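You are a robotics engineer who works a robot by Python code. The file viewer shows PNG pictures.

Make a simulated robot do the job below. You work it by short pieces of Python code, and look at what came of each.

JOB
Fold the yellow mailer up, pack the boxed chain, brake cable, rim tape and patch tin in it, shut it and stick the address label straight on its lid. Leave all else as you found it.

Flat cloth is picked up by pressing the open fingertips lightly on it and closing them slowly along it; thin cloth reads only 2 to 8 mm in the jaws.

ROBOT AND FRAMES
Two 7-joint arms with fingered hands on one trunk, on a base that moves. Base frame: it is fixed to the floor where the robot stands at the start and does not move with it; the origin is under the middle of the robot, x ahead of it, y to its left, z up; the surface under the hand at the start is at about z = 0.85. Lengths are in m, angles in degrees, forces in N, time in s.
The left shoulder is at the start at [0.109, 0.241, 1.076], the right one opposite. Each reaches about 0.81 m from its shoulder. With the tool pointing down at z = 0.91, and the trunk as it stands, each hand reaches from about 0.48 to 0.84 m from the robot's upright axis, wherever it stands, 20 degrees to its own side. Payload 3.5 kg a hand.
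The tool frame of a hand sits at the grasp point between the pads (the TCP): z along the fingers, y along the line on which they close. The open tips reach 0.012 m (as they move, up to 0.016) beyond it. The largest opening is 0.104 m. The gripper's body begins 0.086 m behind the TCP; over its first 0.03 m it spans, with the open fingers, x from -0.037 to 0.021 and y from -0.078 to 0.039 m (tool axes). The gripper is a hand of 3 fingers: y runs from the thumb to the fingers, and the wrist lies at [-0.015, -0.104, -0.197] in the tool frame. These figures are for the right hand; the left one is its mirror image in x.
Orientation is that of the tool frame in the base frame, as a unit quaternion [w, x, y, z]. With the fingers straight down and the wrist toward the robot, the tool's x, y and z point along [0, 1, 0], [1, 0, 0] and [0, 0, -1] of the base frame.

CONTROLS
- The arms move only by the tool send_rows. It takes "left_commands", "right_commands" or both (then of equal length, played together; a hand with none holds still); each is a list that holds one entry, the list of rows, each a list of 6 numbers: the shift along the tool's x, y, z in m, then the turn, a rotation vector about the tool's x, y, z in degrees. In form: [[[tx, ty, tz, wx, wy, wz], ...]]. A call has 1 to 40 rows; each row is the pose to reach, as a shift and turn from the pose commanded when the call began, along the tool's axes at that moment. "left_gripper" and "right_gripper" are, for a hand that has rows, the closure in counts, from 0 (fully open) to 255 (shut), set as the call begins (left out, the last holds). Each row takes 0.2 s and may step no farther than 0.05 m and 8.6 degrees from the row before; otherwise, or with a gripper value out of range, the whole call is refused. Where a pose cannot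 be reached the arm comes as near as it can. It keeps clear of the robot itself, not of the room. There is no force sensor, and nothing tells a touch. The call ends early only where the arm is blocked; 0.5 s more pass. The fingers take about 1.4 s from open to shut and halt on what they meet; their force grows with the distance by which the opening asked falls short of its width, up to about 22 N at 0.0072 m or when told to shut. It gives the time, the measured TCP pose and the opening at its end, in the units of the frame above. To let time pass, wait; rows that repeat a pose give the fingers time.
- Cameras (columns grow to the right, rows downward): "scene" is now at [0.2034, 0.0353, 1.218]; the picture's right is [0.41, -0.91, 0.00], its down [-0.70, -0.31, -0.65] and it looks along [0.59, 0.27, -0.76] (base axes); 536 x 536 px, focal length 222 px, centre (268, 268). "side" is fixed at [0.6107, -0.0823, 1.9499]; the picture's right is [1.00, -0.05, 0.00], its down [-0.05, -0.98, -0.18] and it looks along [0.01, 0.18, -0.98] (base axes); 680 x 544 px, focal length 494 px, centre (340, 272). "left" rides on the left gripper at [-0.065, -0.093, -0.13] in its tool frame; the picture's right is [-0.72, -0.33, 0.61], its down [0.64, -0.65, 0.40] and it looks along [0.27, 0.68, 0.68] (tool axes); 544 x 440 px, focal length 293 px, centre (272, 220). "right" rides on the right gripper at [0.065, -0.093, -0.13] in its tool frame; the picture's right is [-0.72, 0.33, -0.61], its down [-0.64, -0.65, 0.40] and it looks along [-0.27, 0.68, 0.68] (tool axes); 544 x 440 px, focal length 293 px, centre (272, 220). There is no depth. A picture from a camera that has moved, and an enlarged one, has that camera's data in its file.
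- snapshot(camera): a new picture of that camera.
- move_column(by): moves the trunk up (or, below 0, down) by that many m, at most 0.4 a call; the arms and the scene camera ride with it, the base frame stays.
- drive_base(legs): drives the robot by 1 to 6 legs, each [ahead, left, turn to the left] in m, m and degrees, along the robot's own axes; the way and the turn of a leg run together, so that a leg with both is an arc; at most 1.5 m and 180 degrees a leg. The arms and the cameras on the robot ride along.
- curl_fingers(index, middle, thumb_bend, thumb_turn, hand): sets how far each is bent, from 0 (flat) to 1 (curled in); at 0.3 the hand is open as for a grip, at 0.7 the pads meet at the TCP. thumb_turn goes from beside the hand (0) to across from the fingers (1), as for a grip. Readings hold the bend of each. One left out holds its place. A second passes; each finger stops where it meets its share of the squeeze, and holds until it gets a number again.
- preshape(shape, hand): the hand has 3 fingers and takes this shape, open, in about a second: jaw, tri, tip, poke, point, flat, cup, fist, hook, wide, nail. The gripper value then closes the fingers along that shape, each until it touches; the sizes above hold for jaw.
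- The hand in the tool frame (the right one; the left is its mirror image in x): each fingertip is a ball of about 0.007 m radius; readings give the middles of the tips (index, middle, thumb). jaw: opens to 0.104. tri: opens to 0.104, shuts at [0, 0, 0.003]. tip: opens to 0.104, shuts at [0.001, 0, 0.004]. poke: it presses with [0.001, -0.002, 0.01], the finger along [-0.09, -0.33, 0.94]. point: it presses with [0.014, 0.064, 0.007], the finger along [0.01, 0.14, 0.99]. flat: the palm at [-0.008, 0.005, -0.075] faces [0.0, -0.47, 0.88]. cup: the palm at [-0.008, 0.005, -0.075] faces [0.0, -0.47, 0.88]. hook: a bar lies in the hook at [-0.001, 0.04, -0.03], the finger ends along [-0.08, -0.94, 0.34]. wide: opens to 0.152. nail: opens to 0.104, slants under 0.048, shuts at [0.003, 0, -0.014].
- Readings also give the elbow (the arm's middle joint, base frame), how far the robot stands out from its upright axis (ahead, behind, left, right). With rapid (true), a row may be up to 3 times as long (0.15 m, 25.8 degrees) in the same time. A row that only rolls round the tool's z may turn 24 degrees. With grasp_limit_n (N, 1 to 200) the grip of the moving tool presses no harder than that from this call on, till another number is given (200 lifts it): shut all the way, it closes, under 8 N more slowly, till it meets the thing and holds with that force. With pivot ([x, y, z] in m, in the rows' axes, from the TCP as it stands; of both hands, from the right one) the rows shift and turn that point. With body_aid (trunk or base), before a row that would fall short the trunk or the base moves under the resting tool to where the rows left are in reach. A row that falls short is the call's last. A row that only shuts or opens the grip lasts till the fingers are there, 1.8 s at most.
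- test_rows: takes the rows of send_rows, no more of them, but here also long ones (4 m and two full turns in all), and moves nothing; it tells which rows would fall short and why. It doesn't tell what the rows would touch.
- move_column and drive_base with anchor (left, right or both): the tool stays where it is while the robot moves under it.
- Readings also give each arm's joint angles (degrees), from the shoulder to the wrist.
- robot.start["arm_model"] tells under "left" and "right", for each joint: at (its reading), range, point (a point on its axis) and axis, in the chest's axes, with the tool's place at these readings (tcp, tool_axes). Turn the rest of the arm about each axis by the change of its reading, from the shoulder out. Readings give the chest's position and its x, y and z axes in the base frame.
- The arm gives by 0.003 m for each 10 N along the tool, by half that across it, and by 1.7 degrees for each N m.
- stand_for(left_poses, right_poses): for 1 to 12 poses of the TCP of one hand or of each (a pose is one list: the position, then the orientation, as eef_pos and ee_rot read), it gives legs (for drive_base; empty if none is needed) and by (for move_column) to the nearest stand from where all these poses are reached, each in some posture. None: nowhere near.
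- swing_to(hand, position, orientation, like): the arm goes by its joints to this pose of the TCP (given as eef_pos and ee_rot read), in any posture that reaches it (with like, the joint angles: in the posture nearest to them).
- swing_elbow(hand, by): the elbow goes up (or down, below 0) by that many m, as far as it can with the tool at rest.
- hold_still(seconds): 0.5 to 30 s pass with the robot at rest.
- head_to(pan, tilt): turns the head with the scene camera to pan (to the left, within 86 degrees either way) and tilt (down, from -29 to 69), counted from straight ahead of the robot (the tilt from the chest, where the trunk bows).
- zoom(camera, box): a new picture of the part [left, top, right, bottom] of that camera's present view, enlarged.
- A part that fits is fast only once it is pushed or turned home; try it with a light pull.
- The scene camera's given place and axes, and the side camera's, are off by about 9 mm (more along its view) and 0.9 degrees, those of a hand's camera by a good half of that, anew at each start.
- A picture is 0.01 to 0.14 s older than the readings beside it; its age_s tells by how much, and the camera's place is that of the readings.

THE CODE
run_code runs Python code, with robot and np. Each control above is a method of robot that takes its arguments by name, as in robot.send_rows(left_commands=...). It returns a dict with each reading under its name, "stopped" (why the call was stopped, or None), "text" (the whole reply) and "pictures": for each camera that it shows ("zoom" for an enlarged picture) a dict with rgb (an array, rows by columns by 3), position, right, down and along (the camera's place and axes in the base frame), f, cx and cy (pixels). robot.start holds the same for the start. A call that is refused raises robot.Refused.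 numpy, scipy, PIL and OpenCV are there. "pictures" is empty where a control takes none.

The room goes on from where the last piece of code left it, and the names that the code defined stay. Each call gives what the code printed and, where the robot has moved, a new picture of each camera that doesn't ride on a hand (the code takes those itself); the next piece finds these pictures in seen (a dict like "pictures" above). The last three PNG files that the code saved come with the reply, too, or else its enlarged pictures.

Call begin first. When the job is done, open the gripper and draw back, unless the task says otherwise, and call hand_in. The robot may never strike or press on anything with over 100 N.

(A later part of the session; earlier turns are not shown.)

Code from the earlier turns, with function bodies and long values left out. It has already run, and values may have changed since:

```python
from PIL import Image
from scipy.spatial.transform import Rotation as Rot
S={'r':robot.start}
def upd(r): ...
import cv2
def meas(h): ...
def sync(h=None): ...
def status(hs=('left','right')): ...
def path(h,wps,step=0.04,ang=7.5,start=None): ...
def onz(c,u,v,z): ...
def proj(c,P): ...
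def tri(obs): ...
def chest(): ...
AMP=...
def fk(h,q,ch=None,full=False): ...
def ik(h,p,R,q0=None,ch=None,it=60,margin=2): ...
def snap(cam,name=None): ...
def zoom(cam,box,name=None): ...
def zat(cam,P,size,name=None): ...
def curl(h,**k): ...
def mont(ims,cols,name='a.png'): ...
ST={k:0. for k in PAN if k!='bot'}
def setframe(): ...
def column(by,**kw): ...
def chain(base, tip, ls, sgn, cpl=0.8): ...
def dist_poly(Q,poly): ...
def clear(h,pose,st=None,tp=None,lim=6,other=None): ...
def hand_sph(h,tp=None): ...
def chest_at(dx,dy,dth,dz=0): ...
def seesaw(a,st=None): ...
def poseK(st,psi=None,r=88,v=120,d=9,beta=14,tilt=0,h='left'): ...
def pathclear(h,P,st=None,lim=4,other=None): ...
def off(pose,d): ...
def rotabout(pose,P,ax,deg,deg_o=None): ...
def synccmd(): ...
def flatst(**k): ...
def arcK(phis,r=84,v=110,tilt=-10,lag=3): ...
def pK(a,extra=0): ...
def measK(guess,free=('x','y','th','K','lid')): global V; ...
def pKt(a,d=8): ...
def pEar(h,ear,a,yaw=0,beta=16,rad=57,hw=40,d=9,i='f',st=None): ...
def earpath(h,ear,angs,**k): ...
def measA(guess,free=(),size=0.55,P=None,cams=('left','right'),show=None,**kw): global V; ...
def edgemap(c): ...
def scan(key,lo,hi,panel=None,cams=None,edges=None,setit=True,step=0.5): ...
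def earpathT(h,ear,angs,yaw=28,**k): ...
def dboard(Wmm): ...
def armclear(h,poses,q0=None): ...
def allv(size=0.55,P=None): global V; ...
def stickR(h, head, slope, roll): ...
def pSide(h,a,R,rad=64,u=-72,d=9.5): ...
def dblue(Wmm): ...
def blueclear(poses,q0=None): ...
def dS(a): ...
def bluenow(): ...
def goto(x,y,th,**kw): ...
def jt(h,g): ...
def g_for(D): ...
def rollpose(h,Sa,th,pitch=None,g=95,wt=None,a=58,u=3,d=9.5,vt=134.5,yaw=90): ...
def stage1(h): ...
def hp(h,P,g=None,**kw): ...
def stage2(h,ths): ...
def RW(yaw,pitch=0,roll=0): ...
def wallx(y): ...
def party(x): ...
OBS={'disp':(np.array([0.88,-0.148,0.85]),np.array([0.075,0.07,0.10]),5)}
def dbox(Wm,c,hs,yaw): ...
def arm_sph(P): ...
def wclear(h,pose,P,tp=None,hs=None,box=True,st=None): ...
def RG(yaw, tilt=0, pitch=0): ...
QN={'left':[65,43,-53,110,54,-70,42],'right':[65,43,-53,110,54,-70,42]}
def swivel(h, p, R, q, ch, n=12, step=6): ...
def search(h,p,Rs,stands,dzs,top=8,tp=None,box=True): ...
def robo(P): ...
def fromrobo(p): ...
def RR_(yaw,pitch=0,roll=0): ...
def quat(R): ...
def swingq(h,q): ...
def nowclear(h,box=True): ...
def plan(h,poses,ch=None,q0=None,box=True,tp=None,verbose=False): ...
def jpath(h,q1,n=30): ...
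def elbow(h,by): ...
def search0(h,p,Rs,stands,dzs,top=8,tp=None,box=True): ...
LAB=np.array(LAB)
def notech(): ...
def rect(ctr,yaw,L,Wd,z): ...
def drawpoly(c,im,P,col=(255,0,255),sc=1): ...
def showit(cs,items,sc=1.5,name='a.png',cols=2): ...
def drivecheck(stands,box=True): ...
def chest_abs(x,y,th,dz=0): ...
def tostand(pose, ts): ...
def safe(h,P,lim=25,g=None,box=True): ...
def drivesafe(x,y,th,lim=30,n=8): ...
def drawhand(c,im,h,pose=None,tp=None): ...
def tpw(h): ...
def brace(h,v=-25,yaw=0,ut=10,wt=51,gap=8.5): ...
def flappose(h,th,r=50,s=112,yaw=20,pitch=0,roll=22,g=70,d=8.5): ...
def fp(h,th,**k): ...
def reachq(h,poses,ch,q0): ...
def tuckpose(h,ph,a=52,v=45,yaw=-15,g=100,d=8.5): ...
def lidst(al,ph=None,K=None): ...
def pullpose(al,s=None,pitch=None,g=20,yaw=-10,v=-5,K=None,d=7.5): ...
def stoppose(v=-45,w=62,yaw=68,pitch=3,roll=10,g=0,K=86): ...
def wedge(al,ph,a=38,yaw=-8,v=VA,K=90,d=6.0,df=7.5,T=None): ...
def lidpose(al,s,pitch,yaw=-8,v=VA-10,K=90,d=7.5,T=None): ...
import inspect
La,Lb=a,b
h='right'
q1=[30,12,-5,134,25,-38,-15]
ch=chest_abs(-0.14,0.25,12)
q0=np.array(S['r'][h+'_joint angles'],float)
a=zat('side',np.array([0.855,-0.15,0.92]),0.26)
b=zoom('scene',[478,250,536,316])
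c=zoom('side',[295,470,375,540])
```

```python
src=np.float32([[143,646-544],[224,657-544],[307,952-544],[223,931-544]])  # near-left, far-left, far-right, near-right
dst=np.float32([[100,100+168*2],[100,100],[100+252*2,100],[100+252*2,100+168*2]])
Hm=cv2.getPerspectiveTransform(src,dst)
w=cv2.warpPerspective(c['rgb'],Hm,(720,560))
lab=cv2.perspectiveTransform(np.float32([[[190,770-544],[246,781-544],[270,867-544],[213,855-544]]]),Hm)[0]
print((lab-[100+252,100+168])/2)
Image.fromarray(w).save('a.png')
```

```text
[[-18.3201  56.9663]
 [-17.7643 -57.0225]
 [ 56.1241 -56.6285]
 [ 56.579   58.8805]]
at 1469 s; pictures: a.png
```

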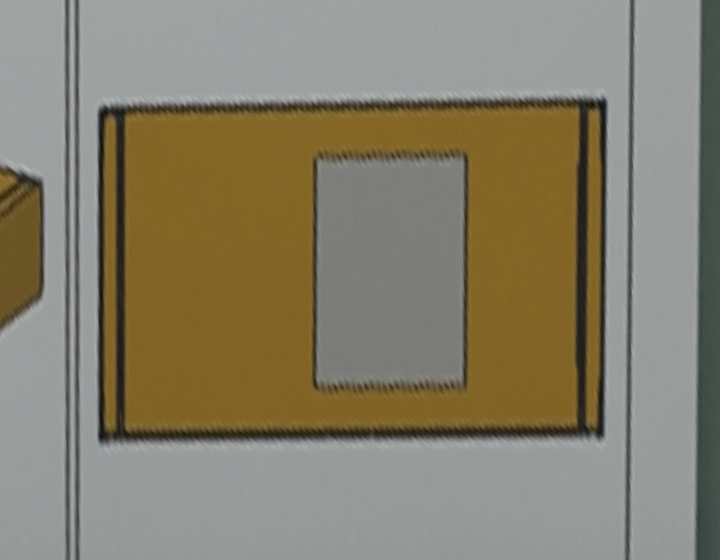

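```python
DC=np.array([[0.8166,-0.0969],[0.8296,-0.2148],[0.934,-0.202],[0.9235,-0.0843]]); print(DC.mean(0))
OBS['disp']=(np.array([0.8745,-0.1497,0.85]),np.array([0.0565,0.06,0.07]),6.2)
LH=np.radians(6.2); Lu=np.array([np.cos(LH),np.sin(LH),0]); Lv=np.array([-np.sin(LH),np.cos(LH),0])
LN=np.array([0.7892,-0.159,0.921])   # middle of near edge
tpP=[[-0.005,-0.0036,-0.0048],[0.010,-0.0036,-0.0048],[0,-0.0167,0.0026]]
tpO=[[-0.005,0.021,0.004],[0.010,0.021,0.004],[0,-0.034,0.003]]
Rs={(y,p):RW(y,p) for y in (-50,-55,-60,-66) for p in (50,55,60)}
stands=[(x,y,t) for x in (0.08,0.12) for y in (-0.2,-0.145,-0.09,-0.03) for t in (-30,-20,-10)]
out=[]
for key,R in Rs.items():
    p=LN+Lu*0.011+[0,0,-0.007]-R@np.array(tpP[2])
    o=search0('left',p,{key:R},stands,[0,-0.05,-0.1,0.05],top=1,tp=tpP,box=False)
```

```text
[ 0.8759 -0.1495]
5 (-50, 50) (0.08, -0.2, -30) 0 {'board': 5, 'wall': 145, 'part': 437, 'disp': 5, 'table': 74} [ 34.  53. -49.  64.  26.  27.  35.] [0.46 0.13 1.1 ]
5 (-50, 55) (0.08, -0.2, -30) -0.05 {'board': 24, 'wall': 148, 'part': 439, 'disp': 5, 'table': 56} [ 25.  56. -32.  75.  20.  24.  38.] [0.44 0.15 1.05]
6 (-50, 60) (0.08, -0.2, -30) -0.05 {'board': 22, 'wall': 150, 'part': 442, 'disp': 6, 'table': 37} [ 22.  51. -25.  72.  13.  29.  40.] [0.43 0.13 1.03]
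5 (-55, 50) (0.08, -0.2, -30) -0.05 {'board': 23, 'wall': 146, 'part': 437, 'disp': 5, 'table': 74} [ 50.  65. -70.  73.  41.  30.  32.] [0.48 0.15 1.11]
5 (-55, 55) (0.08, -0.2, -30) -0.05 {'board': 27, 'wall': 148, 'part': 440, 'disp': 5, 'table': 56} [ 40.  61. -56.  70.  34.  34.  34.] [0.47 0.14 1.08]
6 (-55, 60) (0.08, -0.2, -30) -0.05 {'board': 28, 'wall': 150, 'part': 442, 'disp': 6, 'table': 37} [ 33.  57. -45.  66.  27.  38.  36.] [0.46 0.14 1.06]
4 (-60, 50) (0.08, -0.2, -30) -0.05 {'board': 21, 'wall': 146, 'part': 437, 'disp': 4, 'table': 74} [ 63.  64. -89.  67.  42.  39.  37.] [0.5  0.13 1.13]
5 (-60, 55) (0.08, -0.2, -30) -0.05 {'board': 26, 'wall': 148, 'part': 440, 'disp': 5, 'table': 56} [ 55.  62. -79.  63.  40.  44.  36.] [0.49 0.13 1.11]
5 (-60, 60) (0.08, -0.2, -30) -0.05 {'board': 29, 'wall': 150, 'part': 442, 'disp': 5, 'table': 37} [ 47.  59. -67.  59.  35.  48.  37.] [0.48 0.13 1.08]
4 (-66, 50) (0.08, -0.2, -30) -0.05 {'board': 16, 'wall': 146, 'part': 438, 'disp': 4, 'table': 74} [  70.   60. -100.   58.   39.   49.   44.] [0.51 0.12 1.13]
5 (-66, 55) (0.08, -0.2, -30) -0.05 {'board': 17, 'wall': 148, 'part': 440, 'disp': 5, 'table': 56} [ 64.  59. -93.  54.  40.  54.  42.] [0.51 0.11 1.12]
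5 (-66, 60) (0.08, -0.2, -30) -0.05 {'board': 16, 'wall': 149, 'part': 443, 'disp': 5, 'table': 37} [ 59.  56. -86.  49.  39.  59.  42.] [0.5 0.1 1.1]
at 1469 s; pictures: none, as the robot has not moved
```

```python
hs=hand_sph('left',tpP); res=[]
for key in [(-55,55),(-60,55),(-60,58),(-65,55)]:
    R=RW(*key); p=LN+Lu*0.011+[0,0,-0.007]-R@np.array(tpP[2])
    for x in (0.07,0.12):
      for y in (-0.2,-0.12,-0.04,0.04,0.12):
        for t in (-50,-40,-30,-20):
          for dz in (-0.1,-0.05,0,0.05):
            ch=chest_abs(x,y,t,dz); q,ep,er,P=ik('left',p,R,QN['left'],ch,it=60)
            if ep+er>1 or q[3]<40: continue
            c=wclear('left',(p,R),P,hs=hs); c.pop('disp')
            res.append((min(c.values()),key,(x,y,t),dz,c,np.round(q),np.round(P[3],2)))
res.sort(key=lambda o:-o[0])
for o in res[:25]: print(*o)
print(AMP['left']['rg'])
```

```text
56 (-55, 55) (0.07, -0.04, -30) -0.05 {'board': 60, 'wall': 148, 'part': 440, 'table': 56, 'box': 57} [ 49.  39. -55.  62.  28.  20.  29.] [0.49 0.2  1.04]
56 (-55, 55) (0.12, -0.12, -20) -0.05 {'board': 59, 'wall': 148, 'part': 440, 'table': 56, 'box': 64} [ 51.  42. -64.  72.  34.  21.  25.] [0.49 0.2  1.05]
56 (-55, 55) (0.12, -0.04, -50) -0.1 {'board': 85, 'wall': 148, 'part': 440, 'table': 56, 'box': 136} [ -6.  83. -21. 106. -81. -38. 157.] [0.59 0.24 1.11]
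56 (-55, 55) (0.12, -0.04, -30) 0 {'board': 59, 'wall': 148, 'part': 440, 'table': 56, 'box': 61} [ 34.  32. -39.  63.   9.  20.  33.] [0.49 0.2  1.05]
56 (-55, 55) (0.12, 0.04, -30) 0 {'board': 62, 'wall': 148, 'part': 440, 'table': 56, 'box': 58} [ 41.  19. -38.  52.   3.  19.  33.] [0.49 0.2  1.05]
56 (-60, 55) (0.07, -0.12, -40) -0.1 {'board': 70, 'wall': 148, 'part': 440, 'table': 56, 'box': 62} [ 19.  68. -26.  84.  27.  25.  40.] [0.5  0.2  1.05]
56 (-60, 55) (0.07, -0.12, -30) -0.1 {'board': 67, 'wall': 148, 'part': 440, 'table': 56, 'box': 85} [ 65.  61. -79.  75.  46.  29.  29.] [0.51 0.19 1.07]
56 (-60, 55) (0.07, -0.04, -40) -0.05 {'board': 75, 'wall': 148, 'part': 440, 'table': 56, 'box': 64} [ 36.  53. -43.  69.  26.  24.  34.] [0.51 0.21 1.05]
56 (-60, 55) (0.07, -0.04, -30) -0.05 {'board': 65, 'wall': 148, 'part': 440, 'table': 56, 'box': 92} [ 61.  42. -77.  56.  42.  30.  29.] [0.51 0.19 1.08]
56 (-60, 55) (0.07, -0.04, -20) -0.1 {'board': 70, 'wall': 148, 'part': 440, 'table': 56, 'box': 81} [ 80.  32. -96.  56.  55.  29.  27.] [0.51 0.2  1.07]
56 (-60, 55) (0.07, 0.04, -50) 0 {'board': 69, 'wall': 148, 'part': 440, 'table': 56, 'box': 68} [ 25.  41. -20.  58.   1.  25.  43.] [0.5  0.2  1.05]
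56 (-60, 55) (0.07, 0.04, -40) 0 {'board': 58, 'wall': 148, 'part': 440, 'table': 56, 'box': 100} [ 47.  33. -52.  42.  22.  31.  34.] [0.5  0.18 1.08]
56 (-60, 55) (0.07, 0.04, -30) -0.05 {'board': 70, 'wall': 148, 'part': 440, 'table': 56, 'box': 81} [ 64.  28. -75.  44.  38.  28.  30.] [0.51 0.2  1.07]
56 (-60, 55) (0.07, 0.04, -20) -0.1 {'board': 73, 'wall': 148, 'part': 440, 'table': 56, 'box': 70} [ 79.  17. -93.  42.  51.  26.  30.] [0.51 0.2  1.06]
56 (-60, 55) (0.07, 0.12, -50) 0 {'board': 72, 'wall': 148, 'part': 440, 'table': 56, 'box': 74} [ 39.  32. -29.  44.   4.  25.  37.] [0.51 0.2  1.06]
56 (-60, 55) (0.12, -0.2, -30) -0.1 {'board': 60, 'wall': 148, 'part': 440, 'table': 56, 'box': 91} [ 33.  73. -48.  89.  37.  31.  33.] [0.5  0.18 1.07]
56 (-60, 55) (0.12, -0.2, -20) -0.1 {'board': 57, 'wall': 148, 'part': 440, 'table': 56, 'box': 102} [ 72.  61. -91.  81.  47.  33.  30.] [0.5  0.18 1.09]
56 (-60, 55) (0.12, -0.12, -30) -0.05 {'board': 74, 'wall': 148, 'part': 440, 'table': 56, 'box': 75} [ 39.  56. -53.  78.  32.  26.  30.] [0.51 0.2  1.06]
56 (-60, 55) (0.12, -0.12, -20) -0.1 {'board': 82, 'wall': 148, 'part': 440, 'table': 56, 'box': 66} [ 68.  51. -82.  80.  50.  23.  22.] [0.52 0.22 1.06]
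56 (-60, 55) (0.12, -0.12, -20) -0.05 {'board': 64, 'wall': 148, 'part': 440, 'table': 56, 'box': 100} [ 64.  43. -85.  66.  46.  31.  26.] [0.51 0.19 1.09]
56 (-60, 55) (0.12, -0.04, -40) 0 {'board': 75, 'wall': 148, 'part': 440, 'table': 56, 'box': 62} [ 20.  43. -26.  71.   5.  23.  40.] [0.5  0.21 1.05]
56 (-60, 55) (0.12, -0.04, -30) 0 {'board': 69, 'wall': 148, 'part': 440, 'table': 56, 'box': 87} [ 43.  37. -56.  58.  24.  28.  30.] [0.51 0.2  1.08]
56 (-60, 55) (0.12, -0.04, -20) -0.05 {'board': 78, 'wall': 148, 'part': 440, 'table': 56, 'box': 73} [ 62.  31. -77.  60.  40.  25.  25.] [0.52 0.21 1.06]
56 (-60, 55) (0.12, 0.04, -50) 0.05 {'board': 62, 'wall': 148, 'part': 440, 'table': 56, 'box': 81} [ 16.  29.  -6.  58. -17.  28.  45.] [0.5  0.19 1.07]
56 (-60, 55) (0.12, 0.04, -40) 0.05 {'board': 56, 'wall': 148, 'part': 440, 'table': 56, 'box': 109} [ 35.  26. -33.  42.   3.  32.  34.] [0.51 0.18 1.09]
[[ -66.  170.]
 [ -23.  147.]
 [-147.  147.]
 [   2.  144.]
 [-164.  164.]
 [-115.  115.]
 [-172.  172.]]
at 1469 s; pictures: none, as the robot has not moved
```

```python
p=fromrobo([0.50,0.33,1.22]); R=RR_(-35,45)
P=path('left',[(p,R)]); print(plan('left',P)); safe('left',P)
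drivecheck([(-0.135,0.15,11.6),(-0.13,0.0,11.6),(-0.13,0.0,-10),(-0.13,0.0,-30),(0,-0.04,-30),(0.11,-0.08,-30)])
print(S['r']['stands out'])
```

```text
({'board': 519, 'wall': 531, 'part': 999, 'disp': 777, 'table': 312, 'box': 167}, np.float64(0.1), array([ 85.,  91., -76., 114., 141., -17., -50.]), array([-0.18,  0.8 ,  1.27]))
({'board': 519, 'wall': 531, 'part': 999, 'disp': 777, 'table': 312, 'box': 167}, np.float64(0.1), array([ 85.,  91., -76., 114., 141., -17., -50.]), array([-0.18,  0.8 ,  1.27]))
 L p=[0.2879 0.6763 1.2204] err=[2.3 0.7 0.4]mm 0.2deg gap=0.1011 J=[80.3, 91.5, -72.3, 113.1, 143.0, -17.3, -51.9]
[-0.135  0.15  11.6  ] [('left', array([0.29, 0.58, 1.22]), 'box', 268), ('right', array([0.41, 0.1 , 1.32]), 'table', 194)]
[-0.13  0.   11.6 ] [('left', array([0.3 , 0.43, 1.22]), 'box', 246), ('right', array([ 0.42, -0.05,  1.32]), 'table', 201)]
[ -0.13   0.   -10.  ] [('left', array([0.43, 0.24, 1.22]), 'box', 234), ('right', array([ 0.36, -0.24,  1.32]), 'table', 301)]
[ -0.13   0.   -30.  ] [('left', array([0.47, 0.03, 1.22]), 'board', 133), ('right', array([ 0.25, -0.4 ,  1.32]), 'part', 259)]
[  0.    -0.04 -30.  ] [('left', array([ 0.6 , -0.01,  1.22]), 'board', 54), ('right', array([ 0.38, -0.44,  1.32]), 'part', 204)]
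[  0.11  -0.08 -30.  ] [('left', array([ 0.71, -0.05,  1.22]), 'board', 113), ('right', array([ 0.49, -0.48,  1.32]), 'part', 152)]
[0.56, 0.24, 0.603, 0.355]
at 1471 s; pictures: scene, side
```

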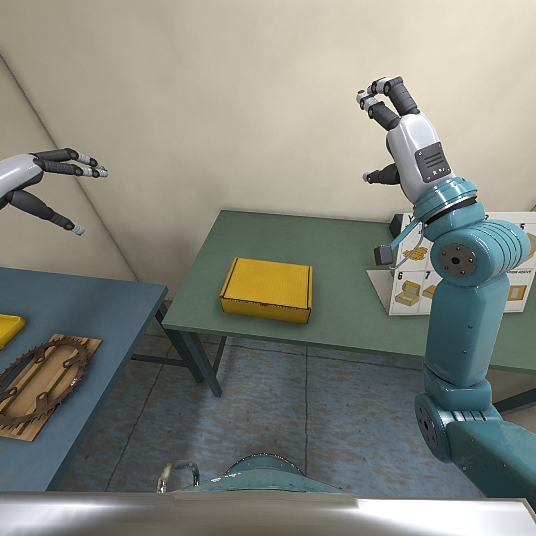

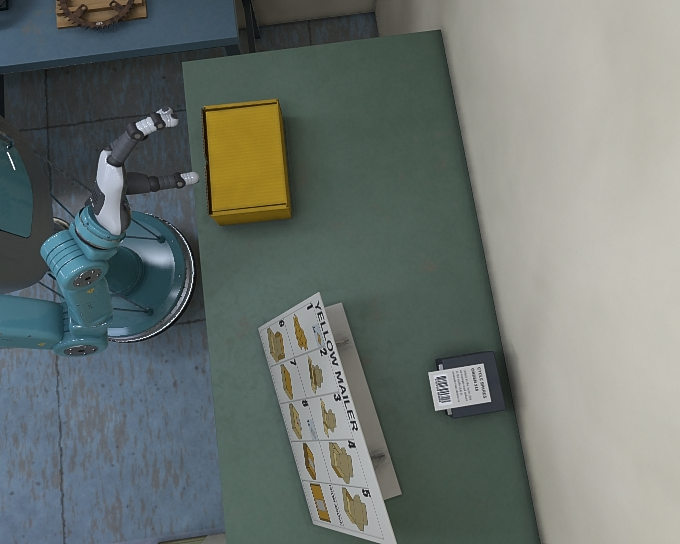

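```python
drivesafe(-0.13,0.03,-5)
elbow('left',-0.15)
print(nowclear('left'),S['r']['stands out'])
```

```text
drive clearance 189 ('right', 'table', array([-0.14,  0.25, 11.6 ]))
base [-0.1269, 0.0283, -4.4] None stands [0.559, 0.24, 0.603, 0.355]
None [-0.0175, 0.5661, 1.2688] [81.4, 91.6, -73.2, 113.2, 142.9, -17.4, -51.7]
({'board': 322, 'wall': 481, 'part': 906, 'disp': 630, 'table': 385, 'box': 237}, array([-0.016,  0.564,  1.27 ])) [0.56, 0.24, 0.603, 0.355]
at 1476 s; pictures: scene, side
```

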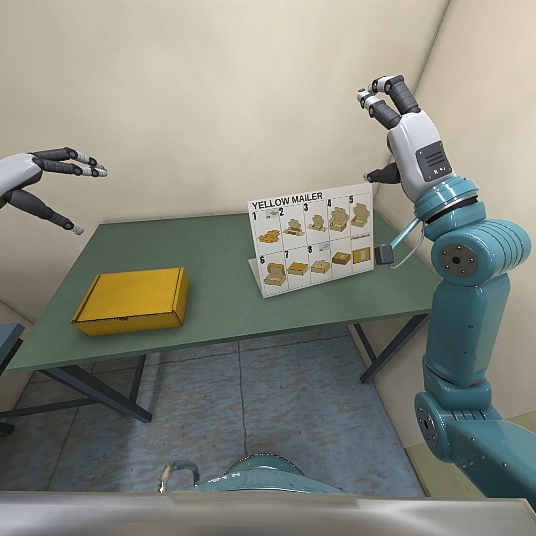

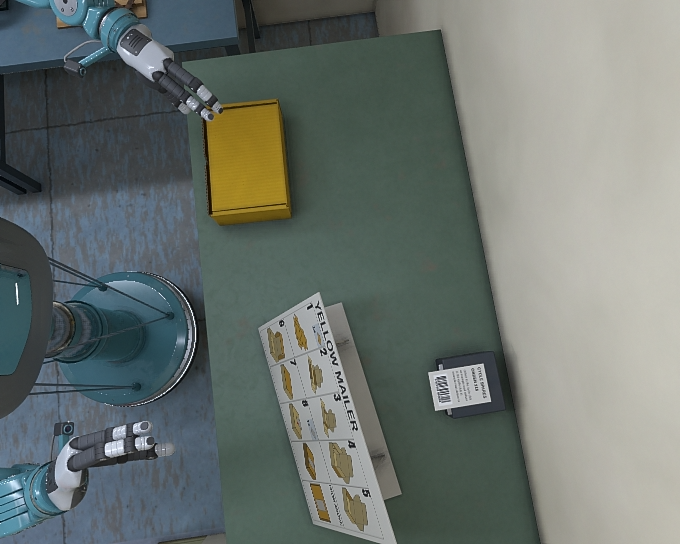

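```python
a=zoom('scene',[305,220,377,292]); b=zoom('scene',[255,235,327,307])
mont([a,b],2,'a.png')
q=np.array(S['r']['left_joint angles'],float)
for qq,P_ in swivel('left',*meas('left'),q,chest(),n=8,step=12): print(np.round(qq),np.round(P_[3],2))
```

```text
[ 69.  92. -61. 113. 144. -17. -52.] [-0.02  0.56  1.27]
[ 57.  92. -50. 113. 145. -17. -53.] [-0.02  0.56  1.27]
[ 45.  93. -38. 113. 147. -17. -55.] [-0.02  0.56  1.28]
[ 34.  94. -27. 113. 152. -16. -59.] [-0.02  0.56  1.28]
[ 24.  95. -19. 113. 160. -15. -66.] [-0.02  0.56  1.29]
[ 93.  92. -85. 113. 141. -18. -50.] [-0.02  0.56  1.27]
[105.  92. -96. 113. 140. -18. -49.] [-0.02  0.56  1.27]
[ 117.   92. -108.  113.  139.  -18.  -48.] [-0.02  0.56  1.27]
[ 129.   92. -120.  113.  138.  -19.  -47.] [-0.02  0.56  1.26]
[ 141.   92. -132.  113.  136.  -19.  -46.] [-0.02  0.56  1.26]
at 1476 s; pictures: a.png
```

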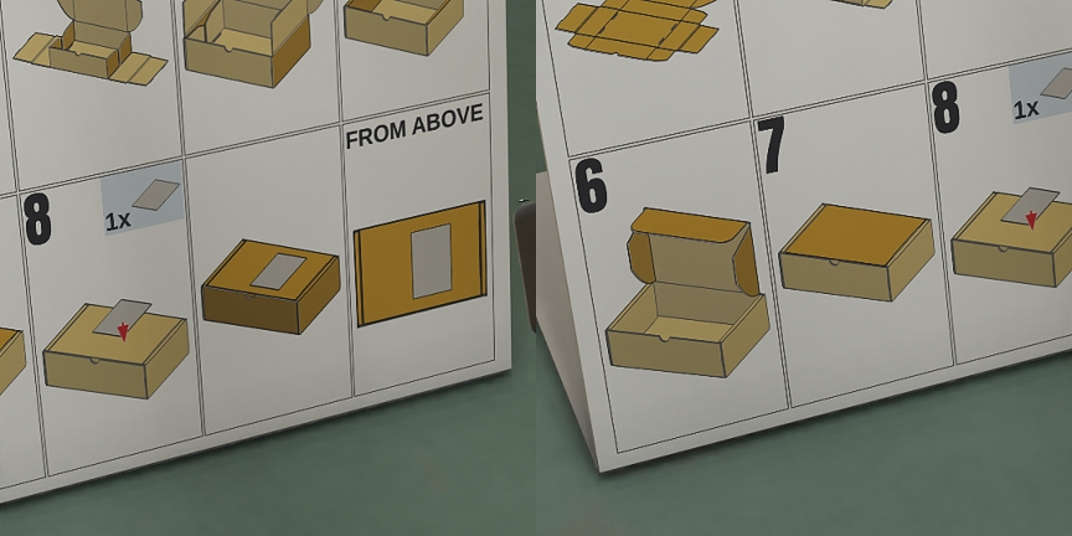

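```python
q1=[55,50,-62,100,50,5,10]
q0=np.array(S['r']['left_joint angles'],float)
for t in np.linspace(0,1,6):
    p_,R_,P,ax=fk('left',q0+(np.array(q1)-q0)*t,chest(),True); print(np.round(p_,3),np.round(R_[:,2],2),wclear('left',(p_,R_),P),np.round(P[3],2))
P=path('left',[(np.array([0.52,0.27,1.12]),RW(-45,45))]); print(plan('left',P,verbose=True))
```

```text
[0.4   0.317 1.221] [ 0.54 -0.46 -0.71] {'board': 321, 'wall': 480, 'part': 906, 'disp': 629, 'table': 384, 'box': 236} [-0.02  0.56  1.27]
[0.433 0.289 1.19 ] [ 0.55 -0.42 -0.72] {'board': 270, 'wall': 450, 'part': 900, 'disp': 575, 'table': 352, 'box': 207} [0.03 0.55 1.26]
[0.459 0.251 1.165] [ 0.58 -0.41 -0.7 ] {'board': 219, 'wall': 430, 'part': 859, 'disp': 524, 'table': 320, 'box': 181} [0.06 0.54 1.23]
[0.475 0.205 1.145] [ 0.6  -0.45 -0.66] {'board': 168, 'wall': 421, 'part': 812, 'disp': 481, 'table': 288, 'box': 157} [0.09 0.52 1.21]
[0.478 0.152 1.127] [ 0.61 -0.52 -0.6 ] {'board': 124, 'wall': 427, 'part': 759, 'disp': 445, 'table': 256, 'box': 148} [0.11 0.49 1.17]
[0.468 0.095 1.111] [ 0.59 -0.61 -0.53] {'board': 95, 'wall': 446, 'part': 706, 'disp': 424, 'table': 226, 'box': 146} [0.13 0.46 1.14]
[0.423 0.308 1.199] {'board': 294, 'wall': 458, 'part': 906, 'disp': 598, 'table': 361, 'box': 215} [ 80.  86. -75. 109. 148. -17. -59.] [0.01 0.56 1.26] 0.1
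[0.448 0.298 1.18 ] {'board': 269, 'wall': 435, 'part': 906, 'disp': 568, 'table': 340, 'box': 195} [ 77.  81. -74. 103. 152. -17. -66.] [0.04 0.55 1.25] 0.0
[0.472 0.289 1.16 ] {'board': 245, 'wall': 412, 'part': 896, 'disp': 538, 'table': 320, 'box': 175} [ 74.  75. -73.  97. 155. -18. -72.] [0.06 0.54 1.24] 0.1
[0.496 0.279 1.14 ] {'board': 224, 'wall': 389, 'part': 884, 'disp': 508, 'table': 301, 'box': 155} [ 72.  69. -71.  89. 157. -21. -76.] [0.09 0.52 1.22] 0.1
[0.52 0.27 1.12] {'board': 205, 'wall': 367, 'part': 871, 'disp': 479, 'table': 281, 'box': 135} [ 70.  63. -69.  81. 157. -24. -80.] [0.11 0.51 1.21] 0.1
({'board': 205, 'wall': 367, 'part': 871, 'disp': 479, 'table': 281, 'box': 135}, np.float64(0.1), array([ 70.,  63., -69.,  81., 157., -24., -80.]), array([0.11, 0.51, 1.21]))
at 1476 s; pictures: none, as the robot has not moved
```

```python
for q1 in ([65,55,-70,95,50,20,20],[70,60,-70,85,45,20,25],[70,65,-70,80,45,25,25]):
    p_,R_,P,ax=fk('left',np.array(q1,float),chest(),True); print(np.round(p_,3),np.round(R_[:,2],2),np.round(R_[:,0],2),wclear('left',(p_,R_),P),np.round(P[3],2))
q1=[70,65,-70,80,45,25,25]; p_,R_=fk('left',np.array(q1,float),chest())
qq=Rot.from_matrix(R_).as_quat(); 
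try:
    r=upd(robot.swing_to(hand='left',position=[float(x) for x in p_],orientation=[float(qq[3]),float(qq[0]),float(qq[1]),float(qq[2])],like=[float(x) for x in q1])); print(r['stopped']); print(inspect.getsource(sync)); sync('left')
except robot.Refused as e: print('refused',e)
status()
```

```text
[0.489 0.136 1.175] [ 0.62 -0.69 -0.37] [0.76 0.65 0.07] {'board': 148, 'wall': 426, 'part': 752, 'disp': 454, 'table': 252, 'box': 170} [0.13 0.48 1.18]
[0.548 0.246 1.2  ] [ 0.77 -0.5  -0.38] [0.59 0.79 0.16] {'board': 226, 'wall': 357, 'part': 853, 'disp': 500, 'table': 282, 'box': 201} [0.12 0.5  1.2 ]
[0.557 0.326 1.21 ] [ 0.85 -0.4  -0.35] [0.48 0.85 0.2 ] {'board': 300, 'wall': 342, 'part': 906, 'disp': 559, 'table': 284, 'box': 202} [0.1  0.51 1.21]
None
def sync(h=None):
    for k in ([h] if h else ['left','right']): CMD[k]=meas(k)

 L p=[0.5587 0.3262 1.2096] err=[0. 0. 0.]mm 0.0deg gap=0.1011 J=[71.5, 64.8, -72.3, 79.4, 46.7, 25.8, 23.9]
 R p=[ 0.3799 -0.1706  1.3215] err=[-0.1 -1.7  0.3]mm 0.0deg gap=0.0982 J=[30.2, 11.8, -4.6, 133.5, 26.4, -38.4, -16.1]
at 1478 s; pictures: scene, side
```

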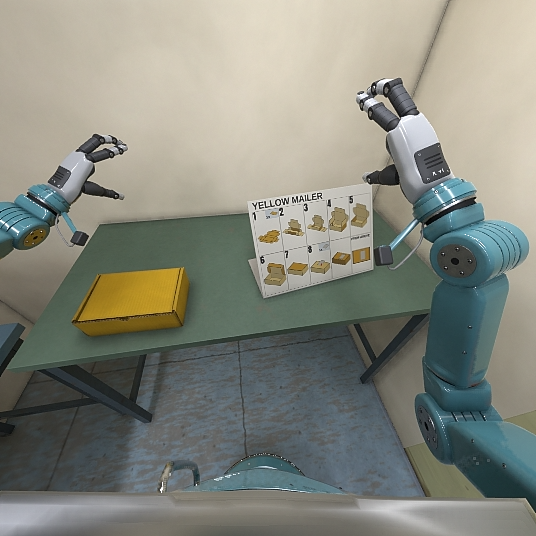

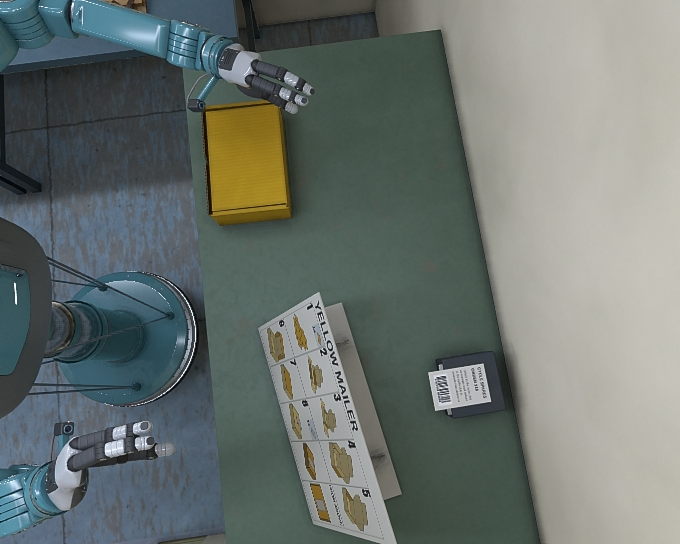

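```python
P=path('left',[(fromrobo([0.60,0.37,1.19]),RR_(-30,58))]); print(plan('left',P,verbose=True))
drivecheck([(-0.05,0,-4.4),(0.03,-0.04,-4.4),(0.11,-0.08,-4.4),(0.11,-0.08,-15),(0.11,-0.08,-22),(0.11,-0.08,-30)])
```

```text
[0.539 0.334 1.203] {'board': 305, 'wall': 354, 'part': 906, 'disp': 572, 'table': 291, 'box': 209} [ 74.  69. -76.  83.  45.  24.  31.] [0.09 0.52 1.23] 0.0
[0.52  0.342 1.197] {'board': 311, 'wall': 368, 'part': 906, 'disp': 583, 'table': 298, 'box': 202} [ 77.  73. -81.  87.  41.  22.  41.] [0.07 0.53 1.24] 0.0
[0.5  0.35 1.19] {'board': 317, 'wall': 383, 'part': 906, 'disp': 592, 'table': 305, 'box': 198} [ 82.  77. -86.  90.  35.  22.  52.] [0.05 0.54 1.25] 0.0
({'board': 305, 'wall': 354, 'part': 906, 'disp': 572, 'table': 291, 'box': 198}, np.float64(0.0), array([ 82.,  77., -86.,  90.,  35.,  22.,  52.]), array([0.05, 0.54, 1.25]))
[-0.05  0.   -4.4 ] [('left', array([0.64, 0.3 , 1.21]), 'box', 200), ('right', array([ 0.46, -0.2 ,  1.32]), 'table', 206)]
[ 0.03 -0.04 -4.4 ] [('left', array([0.72, 0.26, 1.21]), 'wall', 187), ('right', array([ 0.54, -0.24,  1.32]), 'table', 150)]
[ 0.11 -0.08 -4.4 ] [('left', array([0.8 , 0.22, 1.21]), 'wall', 111), ('right', array([ 0.62, -0.28,  1.32]), 'table', 112)]
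[  0.11  -0.08 -15.  ] [('left', array([0.84, 0.09, 1.21]), 'wall', 82), ('right', array([ 0.58, -0.37,  1.32]), 'table', 142)]
[  0.11  -0.08 -22.  ] [('left', array([ 0.86, -0.  ,  1.21]), 'wall', 77), ('right', array([ 0.54, -0.42,  1.32]), 'table', 171)]
[  0.11  -0.08 -30.  ] [('left', array([ 0.86, -0.11,  1.21]), 'wall', 86), ('right', array([ 0.49, -0.48,  1.32]), 'part', 152)]
at 1478 s; pictures: none, as the robot has not moved
```

```python
drivesafe(-0.12,-0.07,-15)
drivesafe(0.08,-0.075,-20)
status(); print(nowclear('left'),nowclear('right'))
```

```text
drive clearance 95 ('left', 'board', array([ -0.12,  -0.07, -15.  ]))
base [-0.1203, -0.0705, -15.1] None stands [0.696, 0.24, 0.567, 0.355]
drive clearance 95 ('left', 'board', array([ -0.12,  -0.07, -15.1 ]))
base [0.0828, -0.0742, -20.2] None stands [0.696, 0.24, 0.566, 0.356]
 L p=[0.8204 0.0299 1.2093] err=[0. 0. 0.]mm 0.0deg gap=0.1011 J=[71.4, 65.0, -72.3, 79.6, 47.0, 25.6, 23.7]
 R p=[ 0.5182 -0.402   1.3218] err=[0. 0. 0.]mm 0.0deg gap=0.0982 J=[30.2, 11.8, -4.6, 133.5, 26.4, -38.4, -16.1]
({'board': 101, 'wall': 109, 'part': 606, 'disp': 268, 'table': 283, 'box': 222}, array([0.434, 0.33 , 1.216])) ({'board': 222, 'wall': 451, 'part': 199, 'disp': 502, 'table': 185, 'box': 618}, array([ 0.167, -0.426,  1.013]))
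at 1482 s; pictures: scene, side
```

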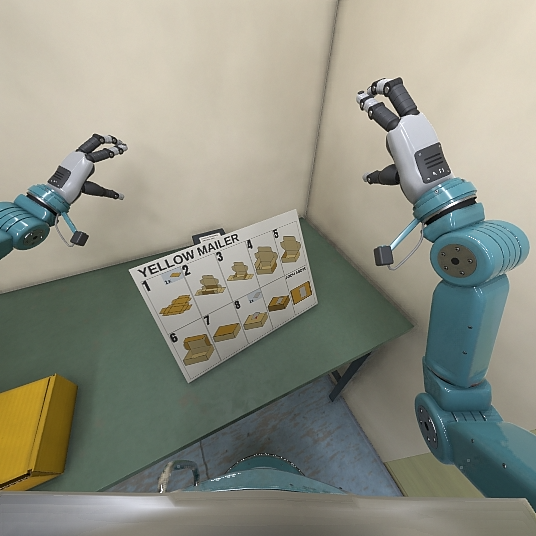

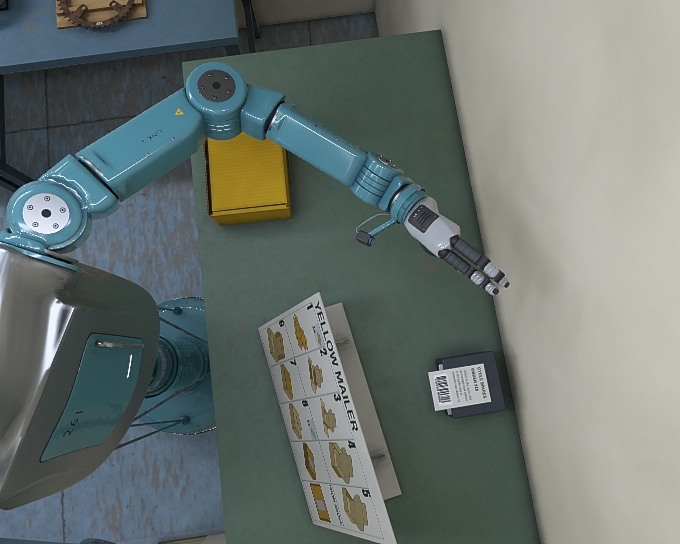

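```python
RL=RW(-60,56)
PIN=LN+Lu*0.011+[0,0,-0.007]-RL@np.array(tpP[2]); print(PIN)
fw=np.array([np.cos(np.radians(-60)),np.sin(np.radians(-60)),0])
PRE=PIN-fw*0.08+[0,0,0.0]
for st_,dz in (((0.0828,-0.0742,-20.2),0),((0.11,-0.08,-28),0),((0.11,-0.08,-28),-0.04),((0.11,-0.08,-28),-0.07)):
    P=path('left',[(np.array([0.78,0.0,1.08]),RL),(PRE+[0,0,0.04],RL),(PRE,RL),(PIN,RL)],step=0.06)
    print(st_,dz); print(plan('left',P,ch=chest_abs(*st_,dz),q0=np.array(S['r']['left_joint angles'],float),tp=tpO,verbose=(dz==-0.04)))
```

```text
[ 0.8037 -0.164   0.9293]
(0.0828, -0.0742, -20.2) 0
({'board': -2, 'wall': 127, 'part': 427, 'disp': 15, 'table': 52, 'box': 89}, np.float64(8.5), array([ 63.,  11., -92.,   8.,  37.,  53.,  45.]), array([0.47, 0.09, 1.11]))
(0.11, -0.08, -28) 0
({'board': 51, 'wall': 127, 'part': 427, 'disp': 15, 'table': 52, 'box': 89}, np.float64(0.2), array([ 54.,  40., -80.,  53.,  46.,  39.,  24.]), array([0.52, 0.17, 1.11]))
(0.11, -0.08, -28) -0.04
[0.807 0.02  1.166] {'board': 91, 'wall': 127, 'part': 612, 'disp': 242, 'table': 258, 'box': 210} [ 63.  88. -68.  99.  58.  26.  21.] [0.45 0.35 1.22] 0.1
[0.793 0.01  1.123] {'board': 85, 'wall': 140, 'part': 603, 'disp': 203, 'table': 231, 'box': 193} [ 61.  86. -71.  98.  49.  28.  32.] [0.45 0.35 1.21] 0.0
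[0.78 0.   1.08] {'board': 87, 'wall': 152, 'part': 594, 'disp': 168, 'table': 203, 'box': 175} [ 60.  84. -74.  95.  40.  30.  42.] [0.46 0.34 1.2 ] 0.1
[ 0.775 -0.032  1.043] {'board': 78, 'wall': 160, 'part': 563, 'disp': 123, 'table': 166, 'box': 148} [ 56.  78. -74.  94.  48.  30.  30.] [0.47 0.33 1.18] 0.0
[ 0.769 -0.063  1.006] {'board': 77, 'wall': 168, 'part': 532, 'disp': 82, 'table': 129, 'box': 122} [ 52.  72. -73.  92.  53.  29.  20.] [0.49 0.31 1.15] 0.0
[ 0.764 -0.095  0.969] {'board': 82, 'wall': 177, 'part': 501, 'disp': 54, 'table': 92, 'box': 99} [ 49.  65. -72.  89.  56.  30.  13.] [0.49 0.28 1.12] 0.1
[ 0.764 -0.095  0.929] {'board': 103, 'wall': 177, 'part': 501, 'disp': 33, 'table': 52, 'box': 77} [ 47.  61. -74.  81.  54.  35.  14.] [0.5  0.27 1.1 ] 0.1
[ 0.784 -0.129  0.929] {'board': 91, 'wall': 160, 'part': 464, 'disp': 22, 'table': 52, 'box': 89} [ 51.  54. -75.  75.  52.  32.  16.] [0.51 0.24 1.09] 0.1
[ 0.804 -0.164  0.929] {'board': 72, 'wall': 143, 'part': 427, 'disp': 15, 'table': 52, 'box': 97} [ 56.  47. -77.  67.  49.  31.  19.] [0.52 0.2  1.09] 0.2
({'board': 72, 'wall': 127, 'part': 427, 'disp': 15, 'table': 52, 'box': 77}, np.float64(0.2), array([ 56.,  47., -77.,  67.,  49.,  31.,  19.]), array([0.52, 0.2 , 1.09]))
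(0.11, -0.08, -28) -0.07
({'board': 77, 'wall': 127, 'part': 427, 'disp': 15, 'table': 52, 'box': 70}, np.float64(0.1), array([ 57.,  52., -75.,  76.,  53.,  26.,  16.]), array([0.53, 0.22, 1.07]))
at 1482 s; pictures: none, as the robot has not moved
```

```python
safe('left',path('left',[(np.array([0.78,0.02,1.08]),RL)]),lim=50)
goto(0.11,-0.08,-28,anchor='left')
status(); print(nowclear('left'),nowclear('right'))
```

```text
({'board': 95, 'wall': 117, 'part': 595, 'disp': 179, 'table': 203, 'box': 175}, np.float64(0.1), array([ 74.,  62., -91.,  70.,  33.,  39.,  49.]), array([0.44, 0.32, 1.21]))
 L p=[0.7795 0.0199 1.0817] err=[-0.5 -0.1  1.7]mm 0.4deg gap=0.1011 J=[72.8, 62.1, -89.2, 70.2, 31.2, 39.0, 50.1]
base [0.1057, -0.0793, -28.0] None stands [0.598, 0.24, 0.605, 0.355]
 L p=[0.7798 0.0198 1.0805] err=[0. 0. 0.]mm 0.0deg gap=0.1011 J=[62.8, 80.2, -84.0, 85.7, 40.9, 38.6, 39.7]
 R p=[ 0.496  -0.4634  1.3217] err=[0. 0. 0.]mm 0.0deg gap=0.0982 J=[30.2, 11.8, -4.6, 133.5, 26.4, -38.4, -16.1]
({'board': 104, 'wall': 142, 'part': 594, 'disp': 179, 'table': 204, 'box': 183}, array([0.459, 0.336, 1.228])) ({'board': 255, 'wall': 476, 'part': 164, 'disp': 543, 'table': 203, 'box': 630}, array([ 0.144, -0.44 ,  1.013]))
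at 1486 s; pictures: scene, side
```

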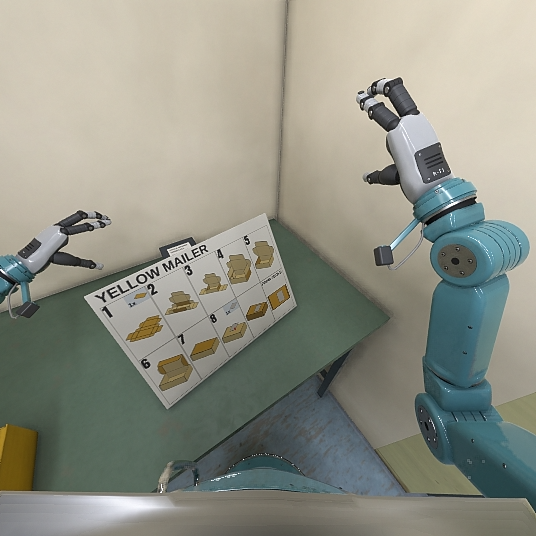

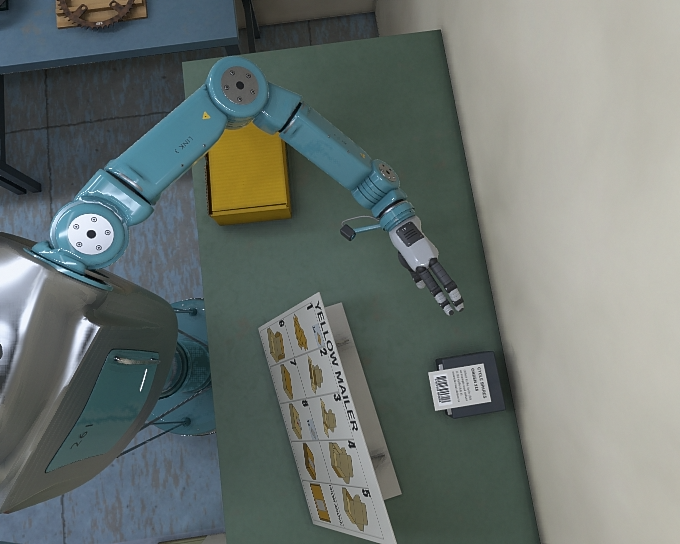

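```python
column(-0.05,anchor='left')
status(); print(nowclear('left'),nowclear('right'))
a=zat('side',np.array([0.62,-0.05,0.87]),0.25); b=snap('left')
mont([a,b],2,'a.png'); Ga,Gb=a,b
```

```text
chest [0.1428, -0.0998, 1.2187] None
 L p=[0.7805 0.0199 1.0827] err=[0. 0. 0.]mm 0.0deg gap=0.1011 J=[66.8, 86.4, -79.2, 93.3, 36.0, 33.2, 47.1]
 R p=[ 0.4955 -0.4644  1.2719] err=[0. 0. 0.]mm 0.0deg gap=0.0982 J=[32.3, 20.9, -9.0, 136.4, 17.1, -36.5, -0.4]
({'board': 104, 'wall': 141, 'part': 594, 'disp': 180, 'table': 205, 'box': 175}, array([0.451, 0.348, 1.198])) ({'board': 230, 'wall': 477, 'part': 148, 'disp': 514, 'table': 196, 'box': 617}, array([ 0.13 , -0.482,  0.973]))
at 1488 s; pictures: scene, side, a.png
```

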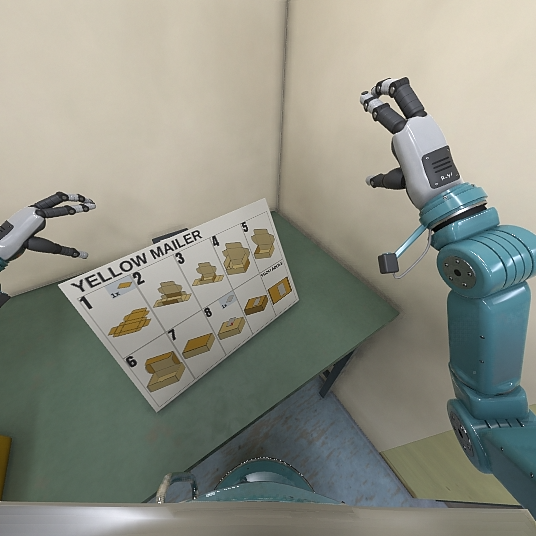

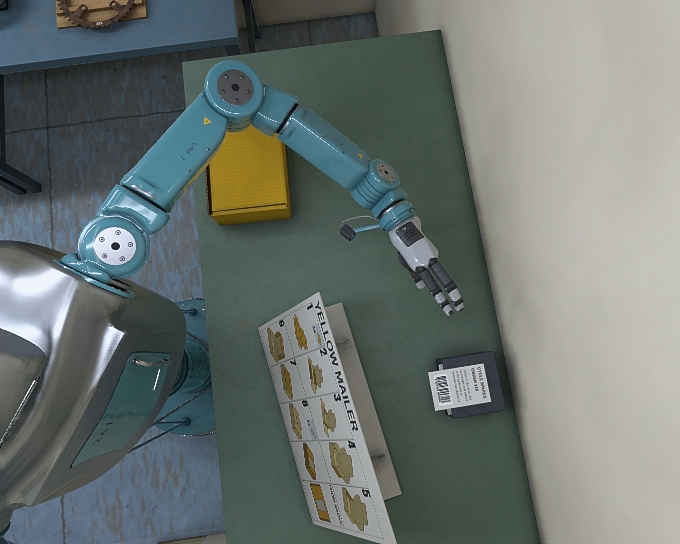

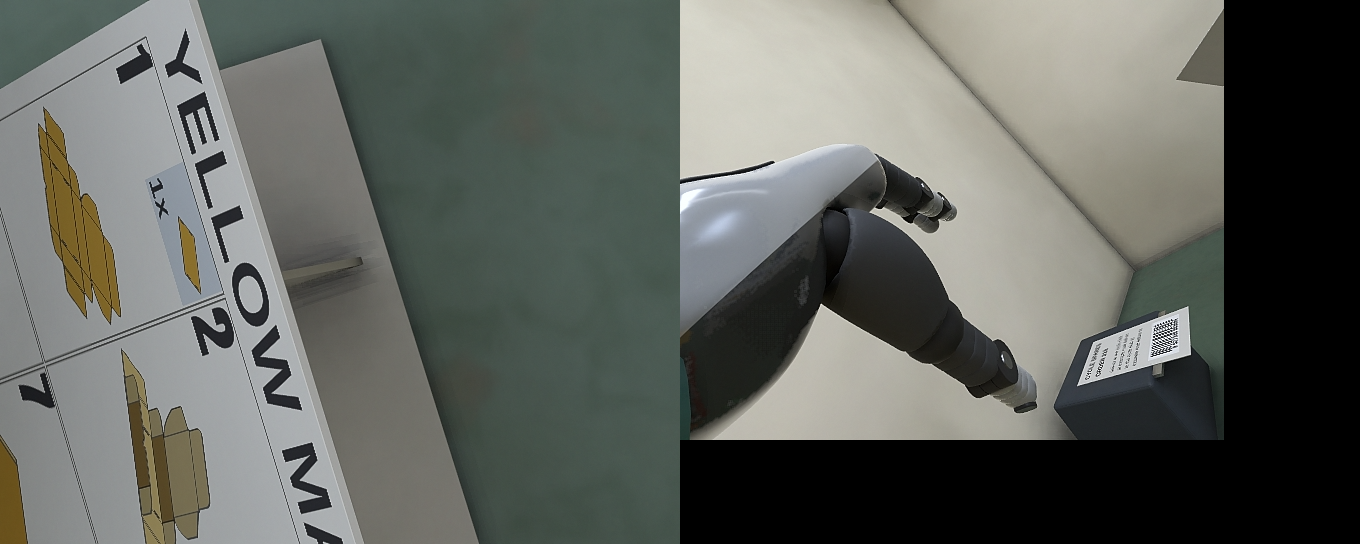

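```python
print('gusset tip',onz(Ga,361,260,0.856),'cam at pinch',PIN+RL@np.array([-0.065,-0.093,-0.13]))
curl('left',index=0.6,middle=0.6,thumb_bend=0.52)
safe('left',path('left',[(PRE+[0,0,0.04],RL)]),lim=40)
print(nowclear('left'))
a=snap('left'); b=zat('left',LN,0.16); mont([a,b],2,'a.png'); K1,K1z=a,b
```

```text
gusset tip [ 0.6273 -0.0449  0.856 ] cam at pinch [ 0.6675 -0.0582  0.9249]
left [0.6, 0.6, 0.55, 1.0] [[-0.0062, 0.0195, 0.004], [0.0112, 0.0208, 0.0042], [0.0001, -0.0311, 0.0028]]
({'board': 79, 'wall': 154, 'part': 501, 'disp': 54, 'table': 92, 'box': 99}, np.float64(0.1), array([ 54.,  66., -77.,  90.,  59.,  30.,  13.]), array([0.5 , 0.29, 1.12]))
 L p=[ 0.7637 -0.0951  0.9692] err=[-0.  -0.3 -0.1]mm 0.5deg gap=0.037 J=[54.8, 66.6, -77.8, 89.8, 59.9, 30.4, 11.8]
({'board': 82, 'wall': 176, 'part': 501, 'disp': 54, 'table': 91, 'box': 99}, array([0.496, 0.286, 1.123]))
at 1493 s; pictures: scene, side, a.png
```

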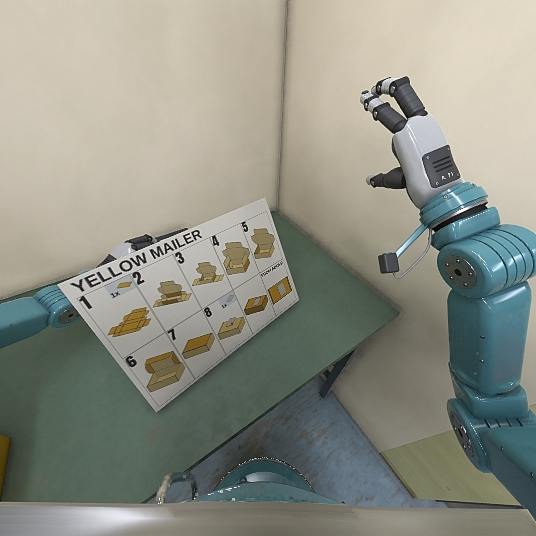

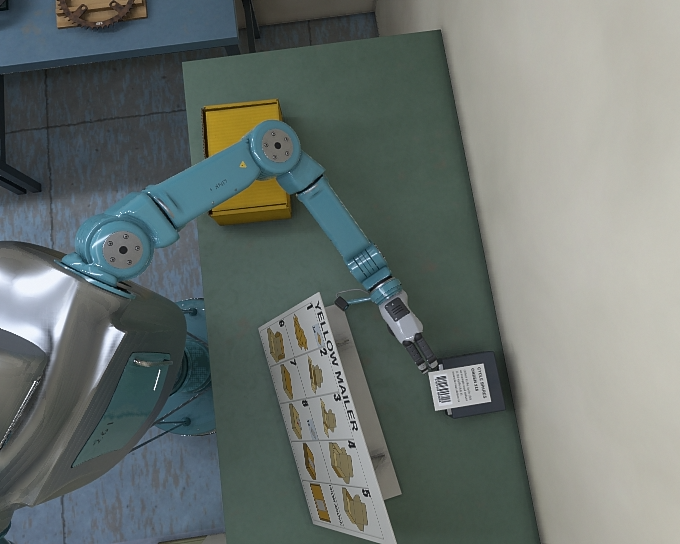

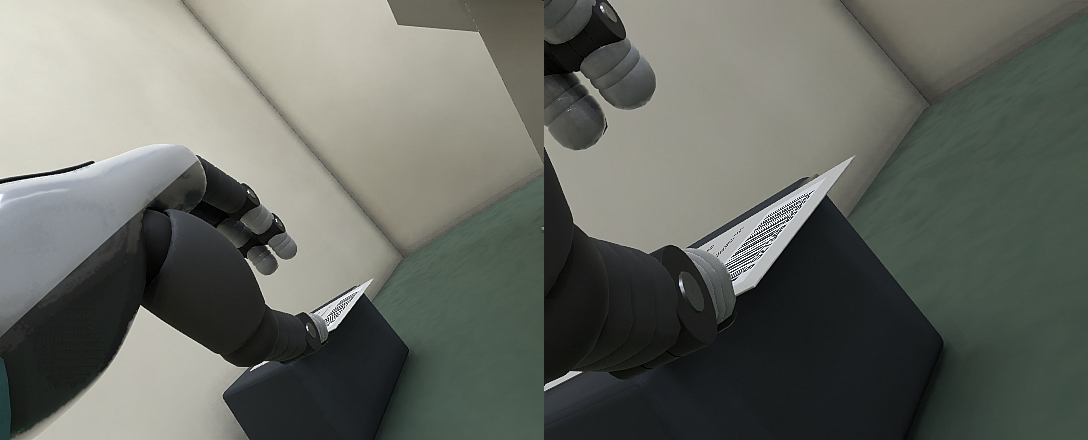

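```python
print([np.round(proj(K1z,p_),1) for p_ in LAB])
safe('left',path('left',[(PRE,RL)],step=0.02),lim=25)
a=snap('left'); b=zat('left',LN,0.12); 
im=np.ascontiguousarray(b['rgb'].copy()); drawpoly(b,im,np.array(LAB))
c=zat('side',LN,0.25)
mont([a,b,im,c],2,'a.png'); K2,K2z=a,b; print([np.round(proj(K2z,p_),1) for p_ in LAB], b['position'])
```

```text
[array([219.3, 297.5]), array([316.2, 162.6]), array([114. , 278.3]), array([ -1.1, 400.5])]
({'board': 92, 'wall': 176, 'part': 501, 'disp': 32, 'table': 52, 'box': 79}, np.float64(0.0), array([ 53.,  62., -80.,  83.,  58.,  35.,  13.]), array([0.5 , 0.27, 1.1 ]))
 L p=[ 0.763  -0.0962  0.9288] err=[-0.7 -1.4 -0.5]mm 0.5deg gap=0.037 J=[51.6, 62.3, -79.0, 83.1, 57.6, 35.4, 12.3]
[array([184.7, 302.8]), array([345.7, 161.2]), array([ 96. , 346.5]), array([-75.8, 488.2])] [0.6279 0.0135 0.9264]
at 1494 s; pictures: scene, side, a.png
```

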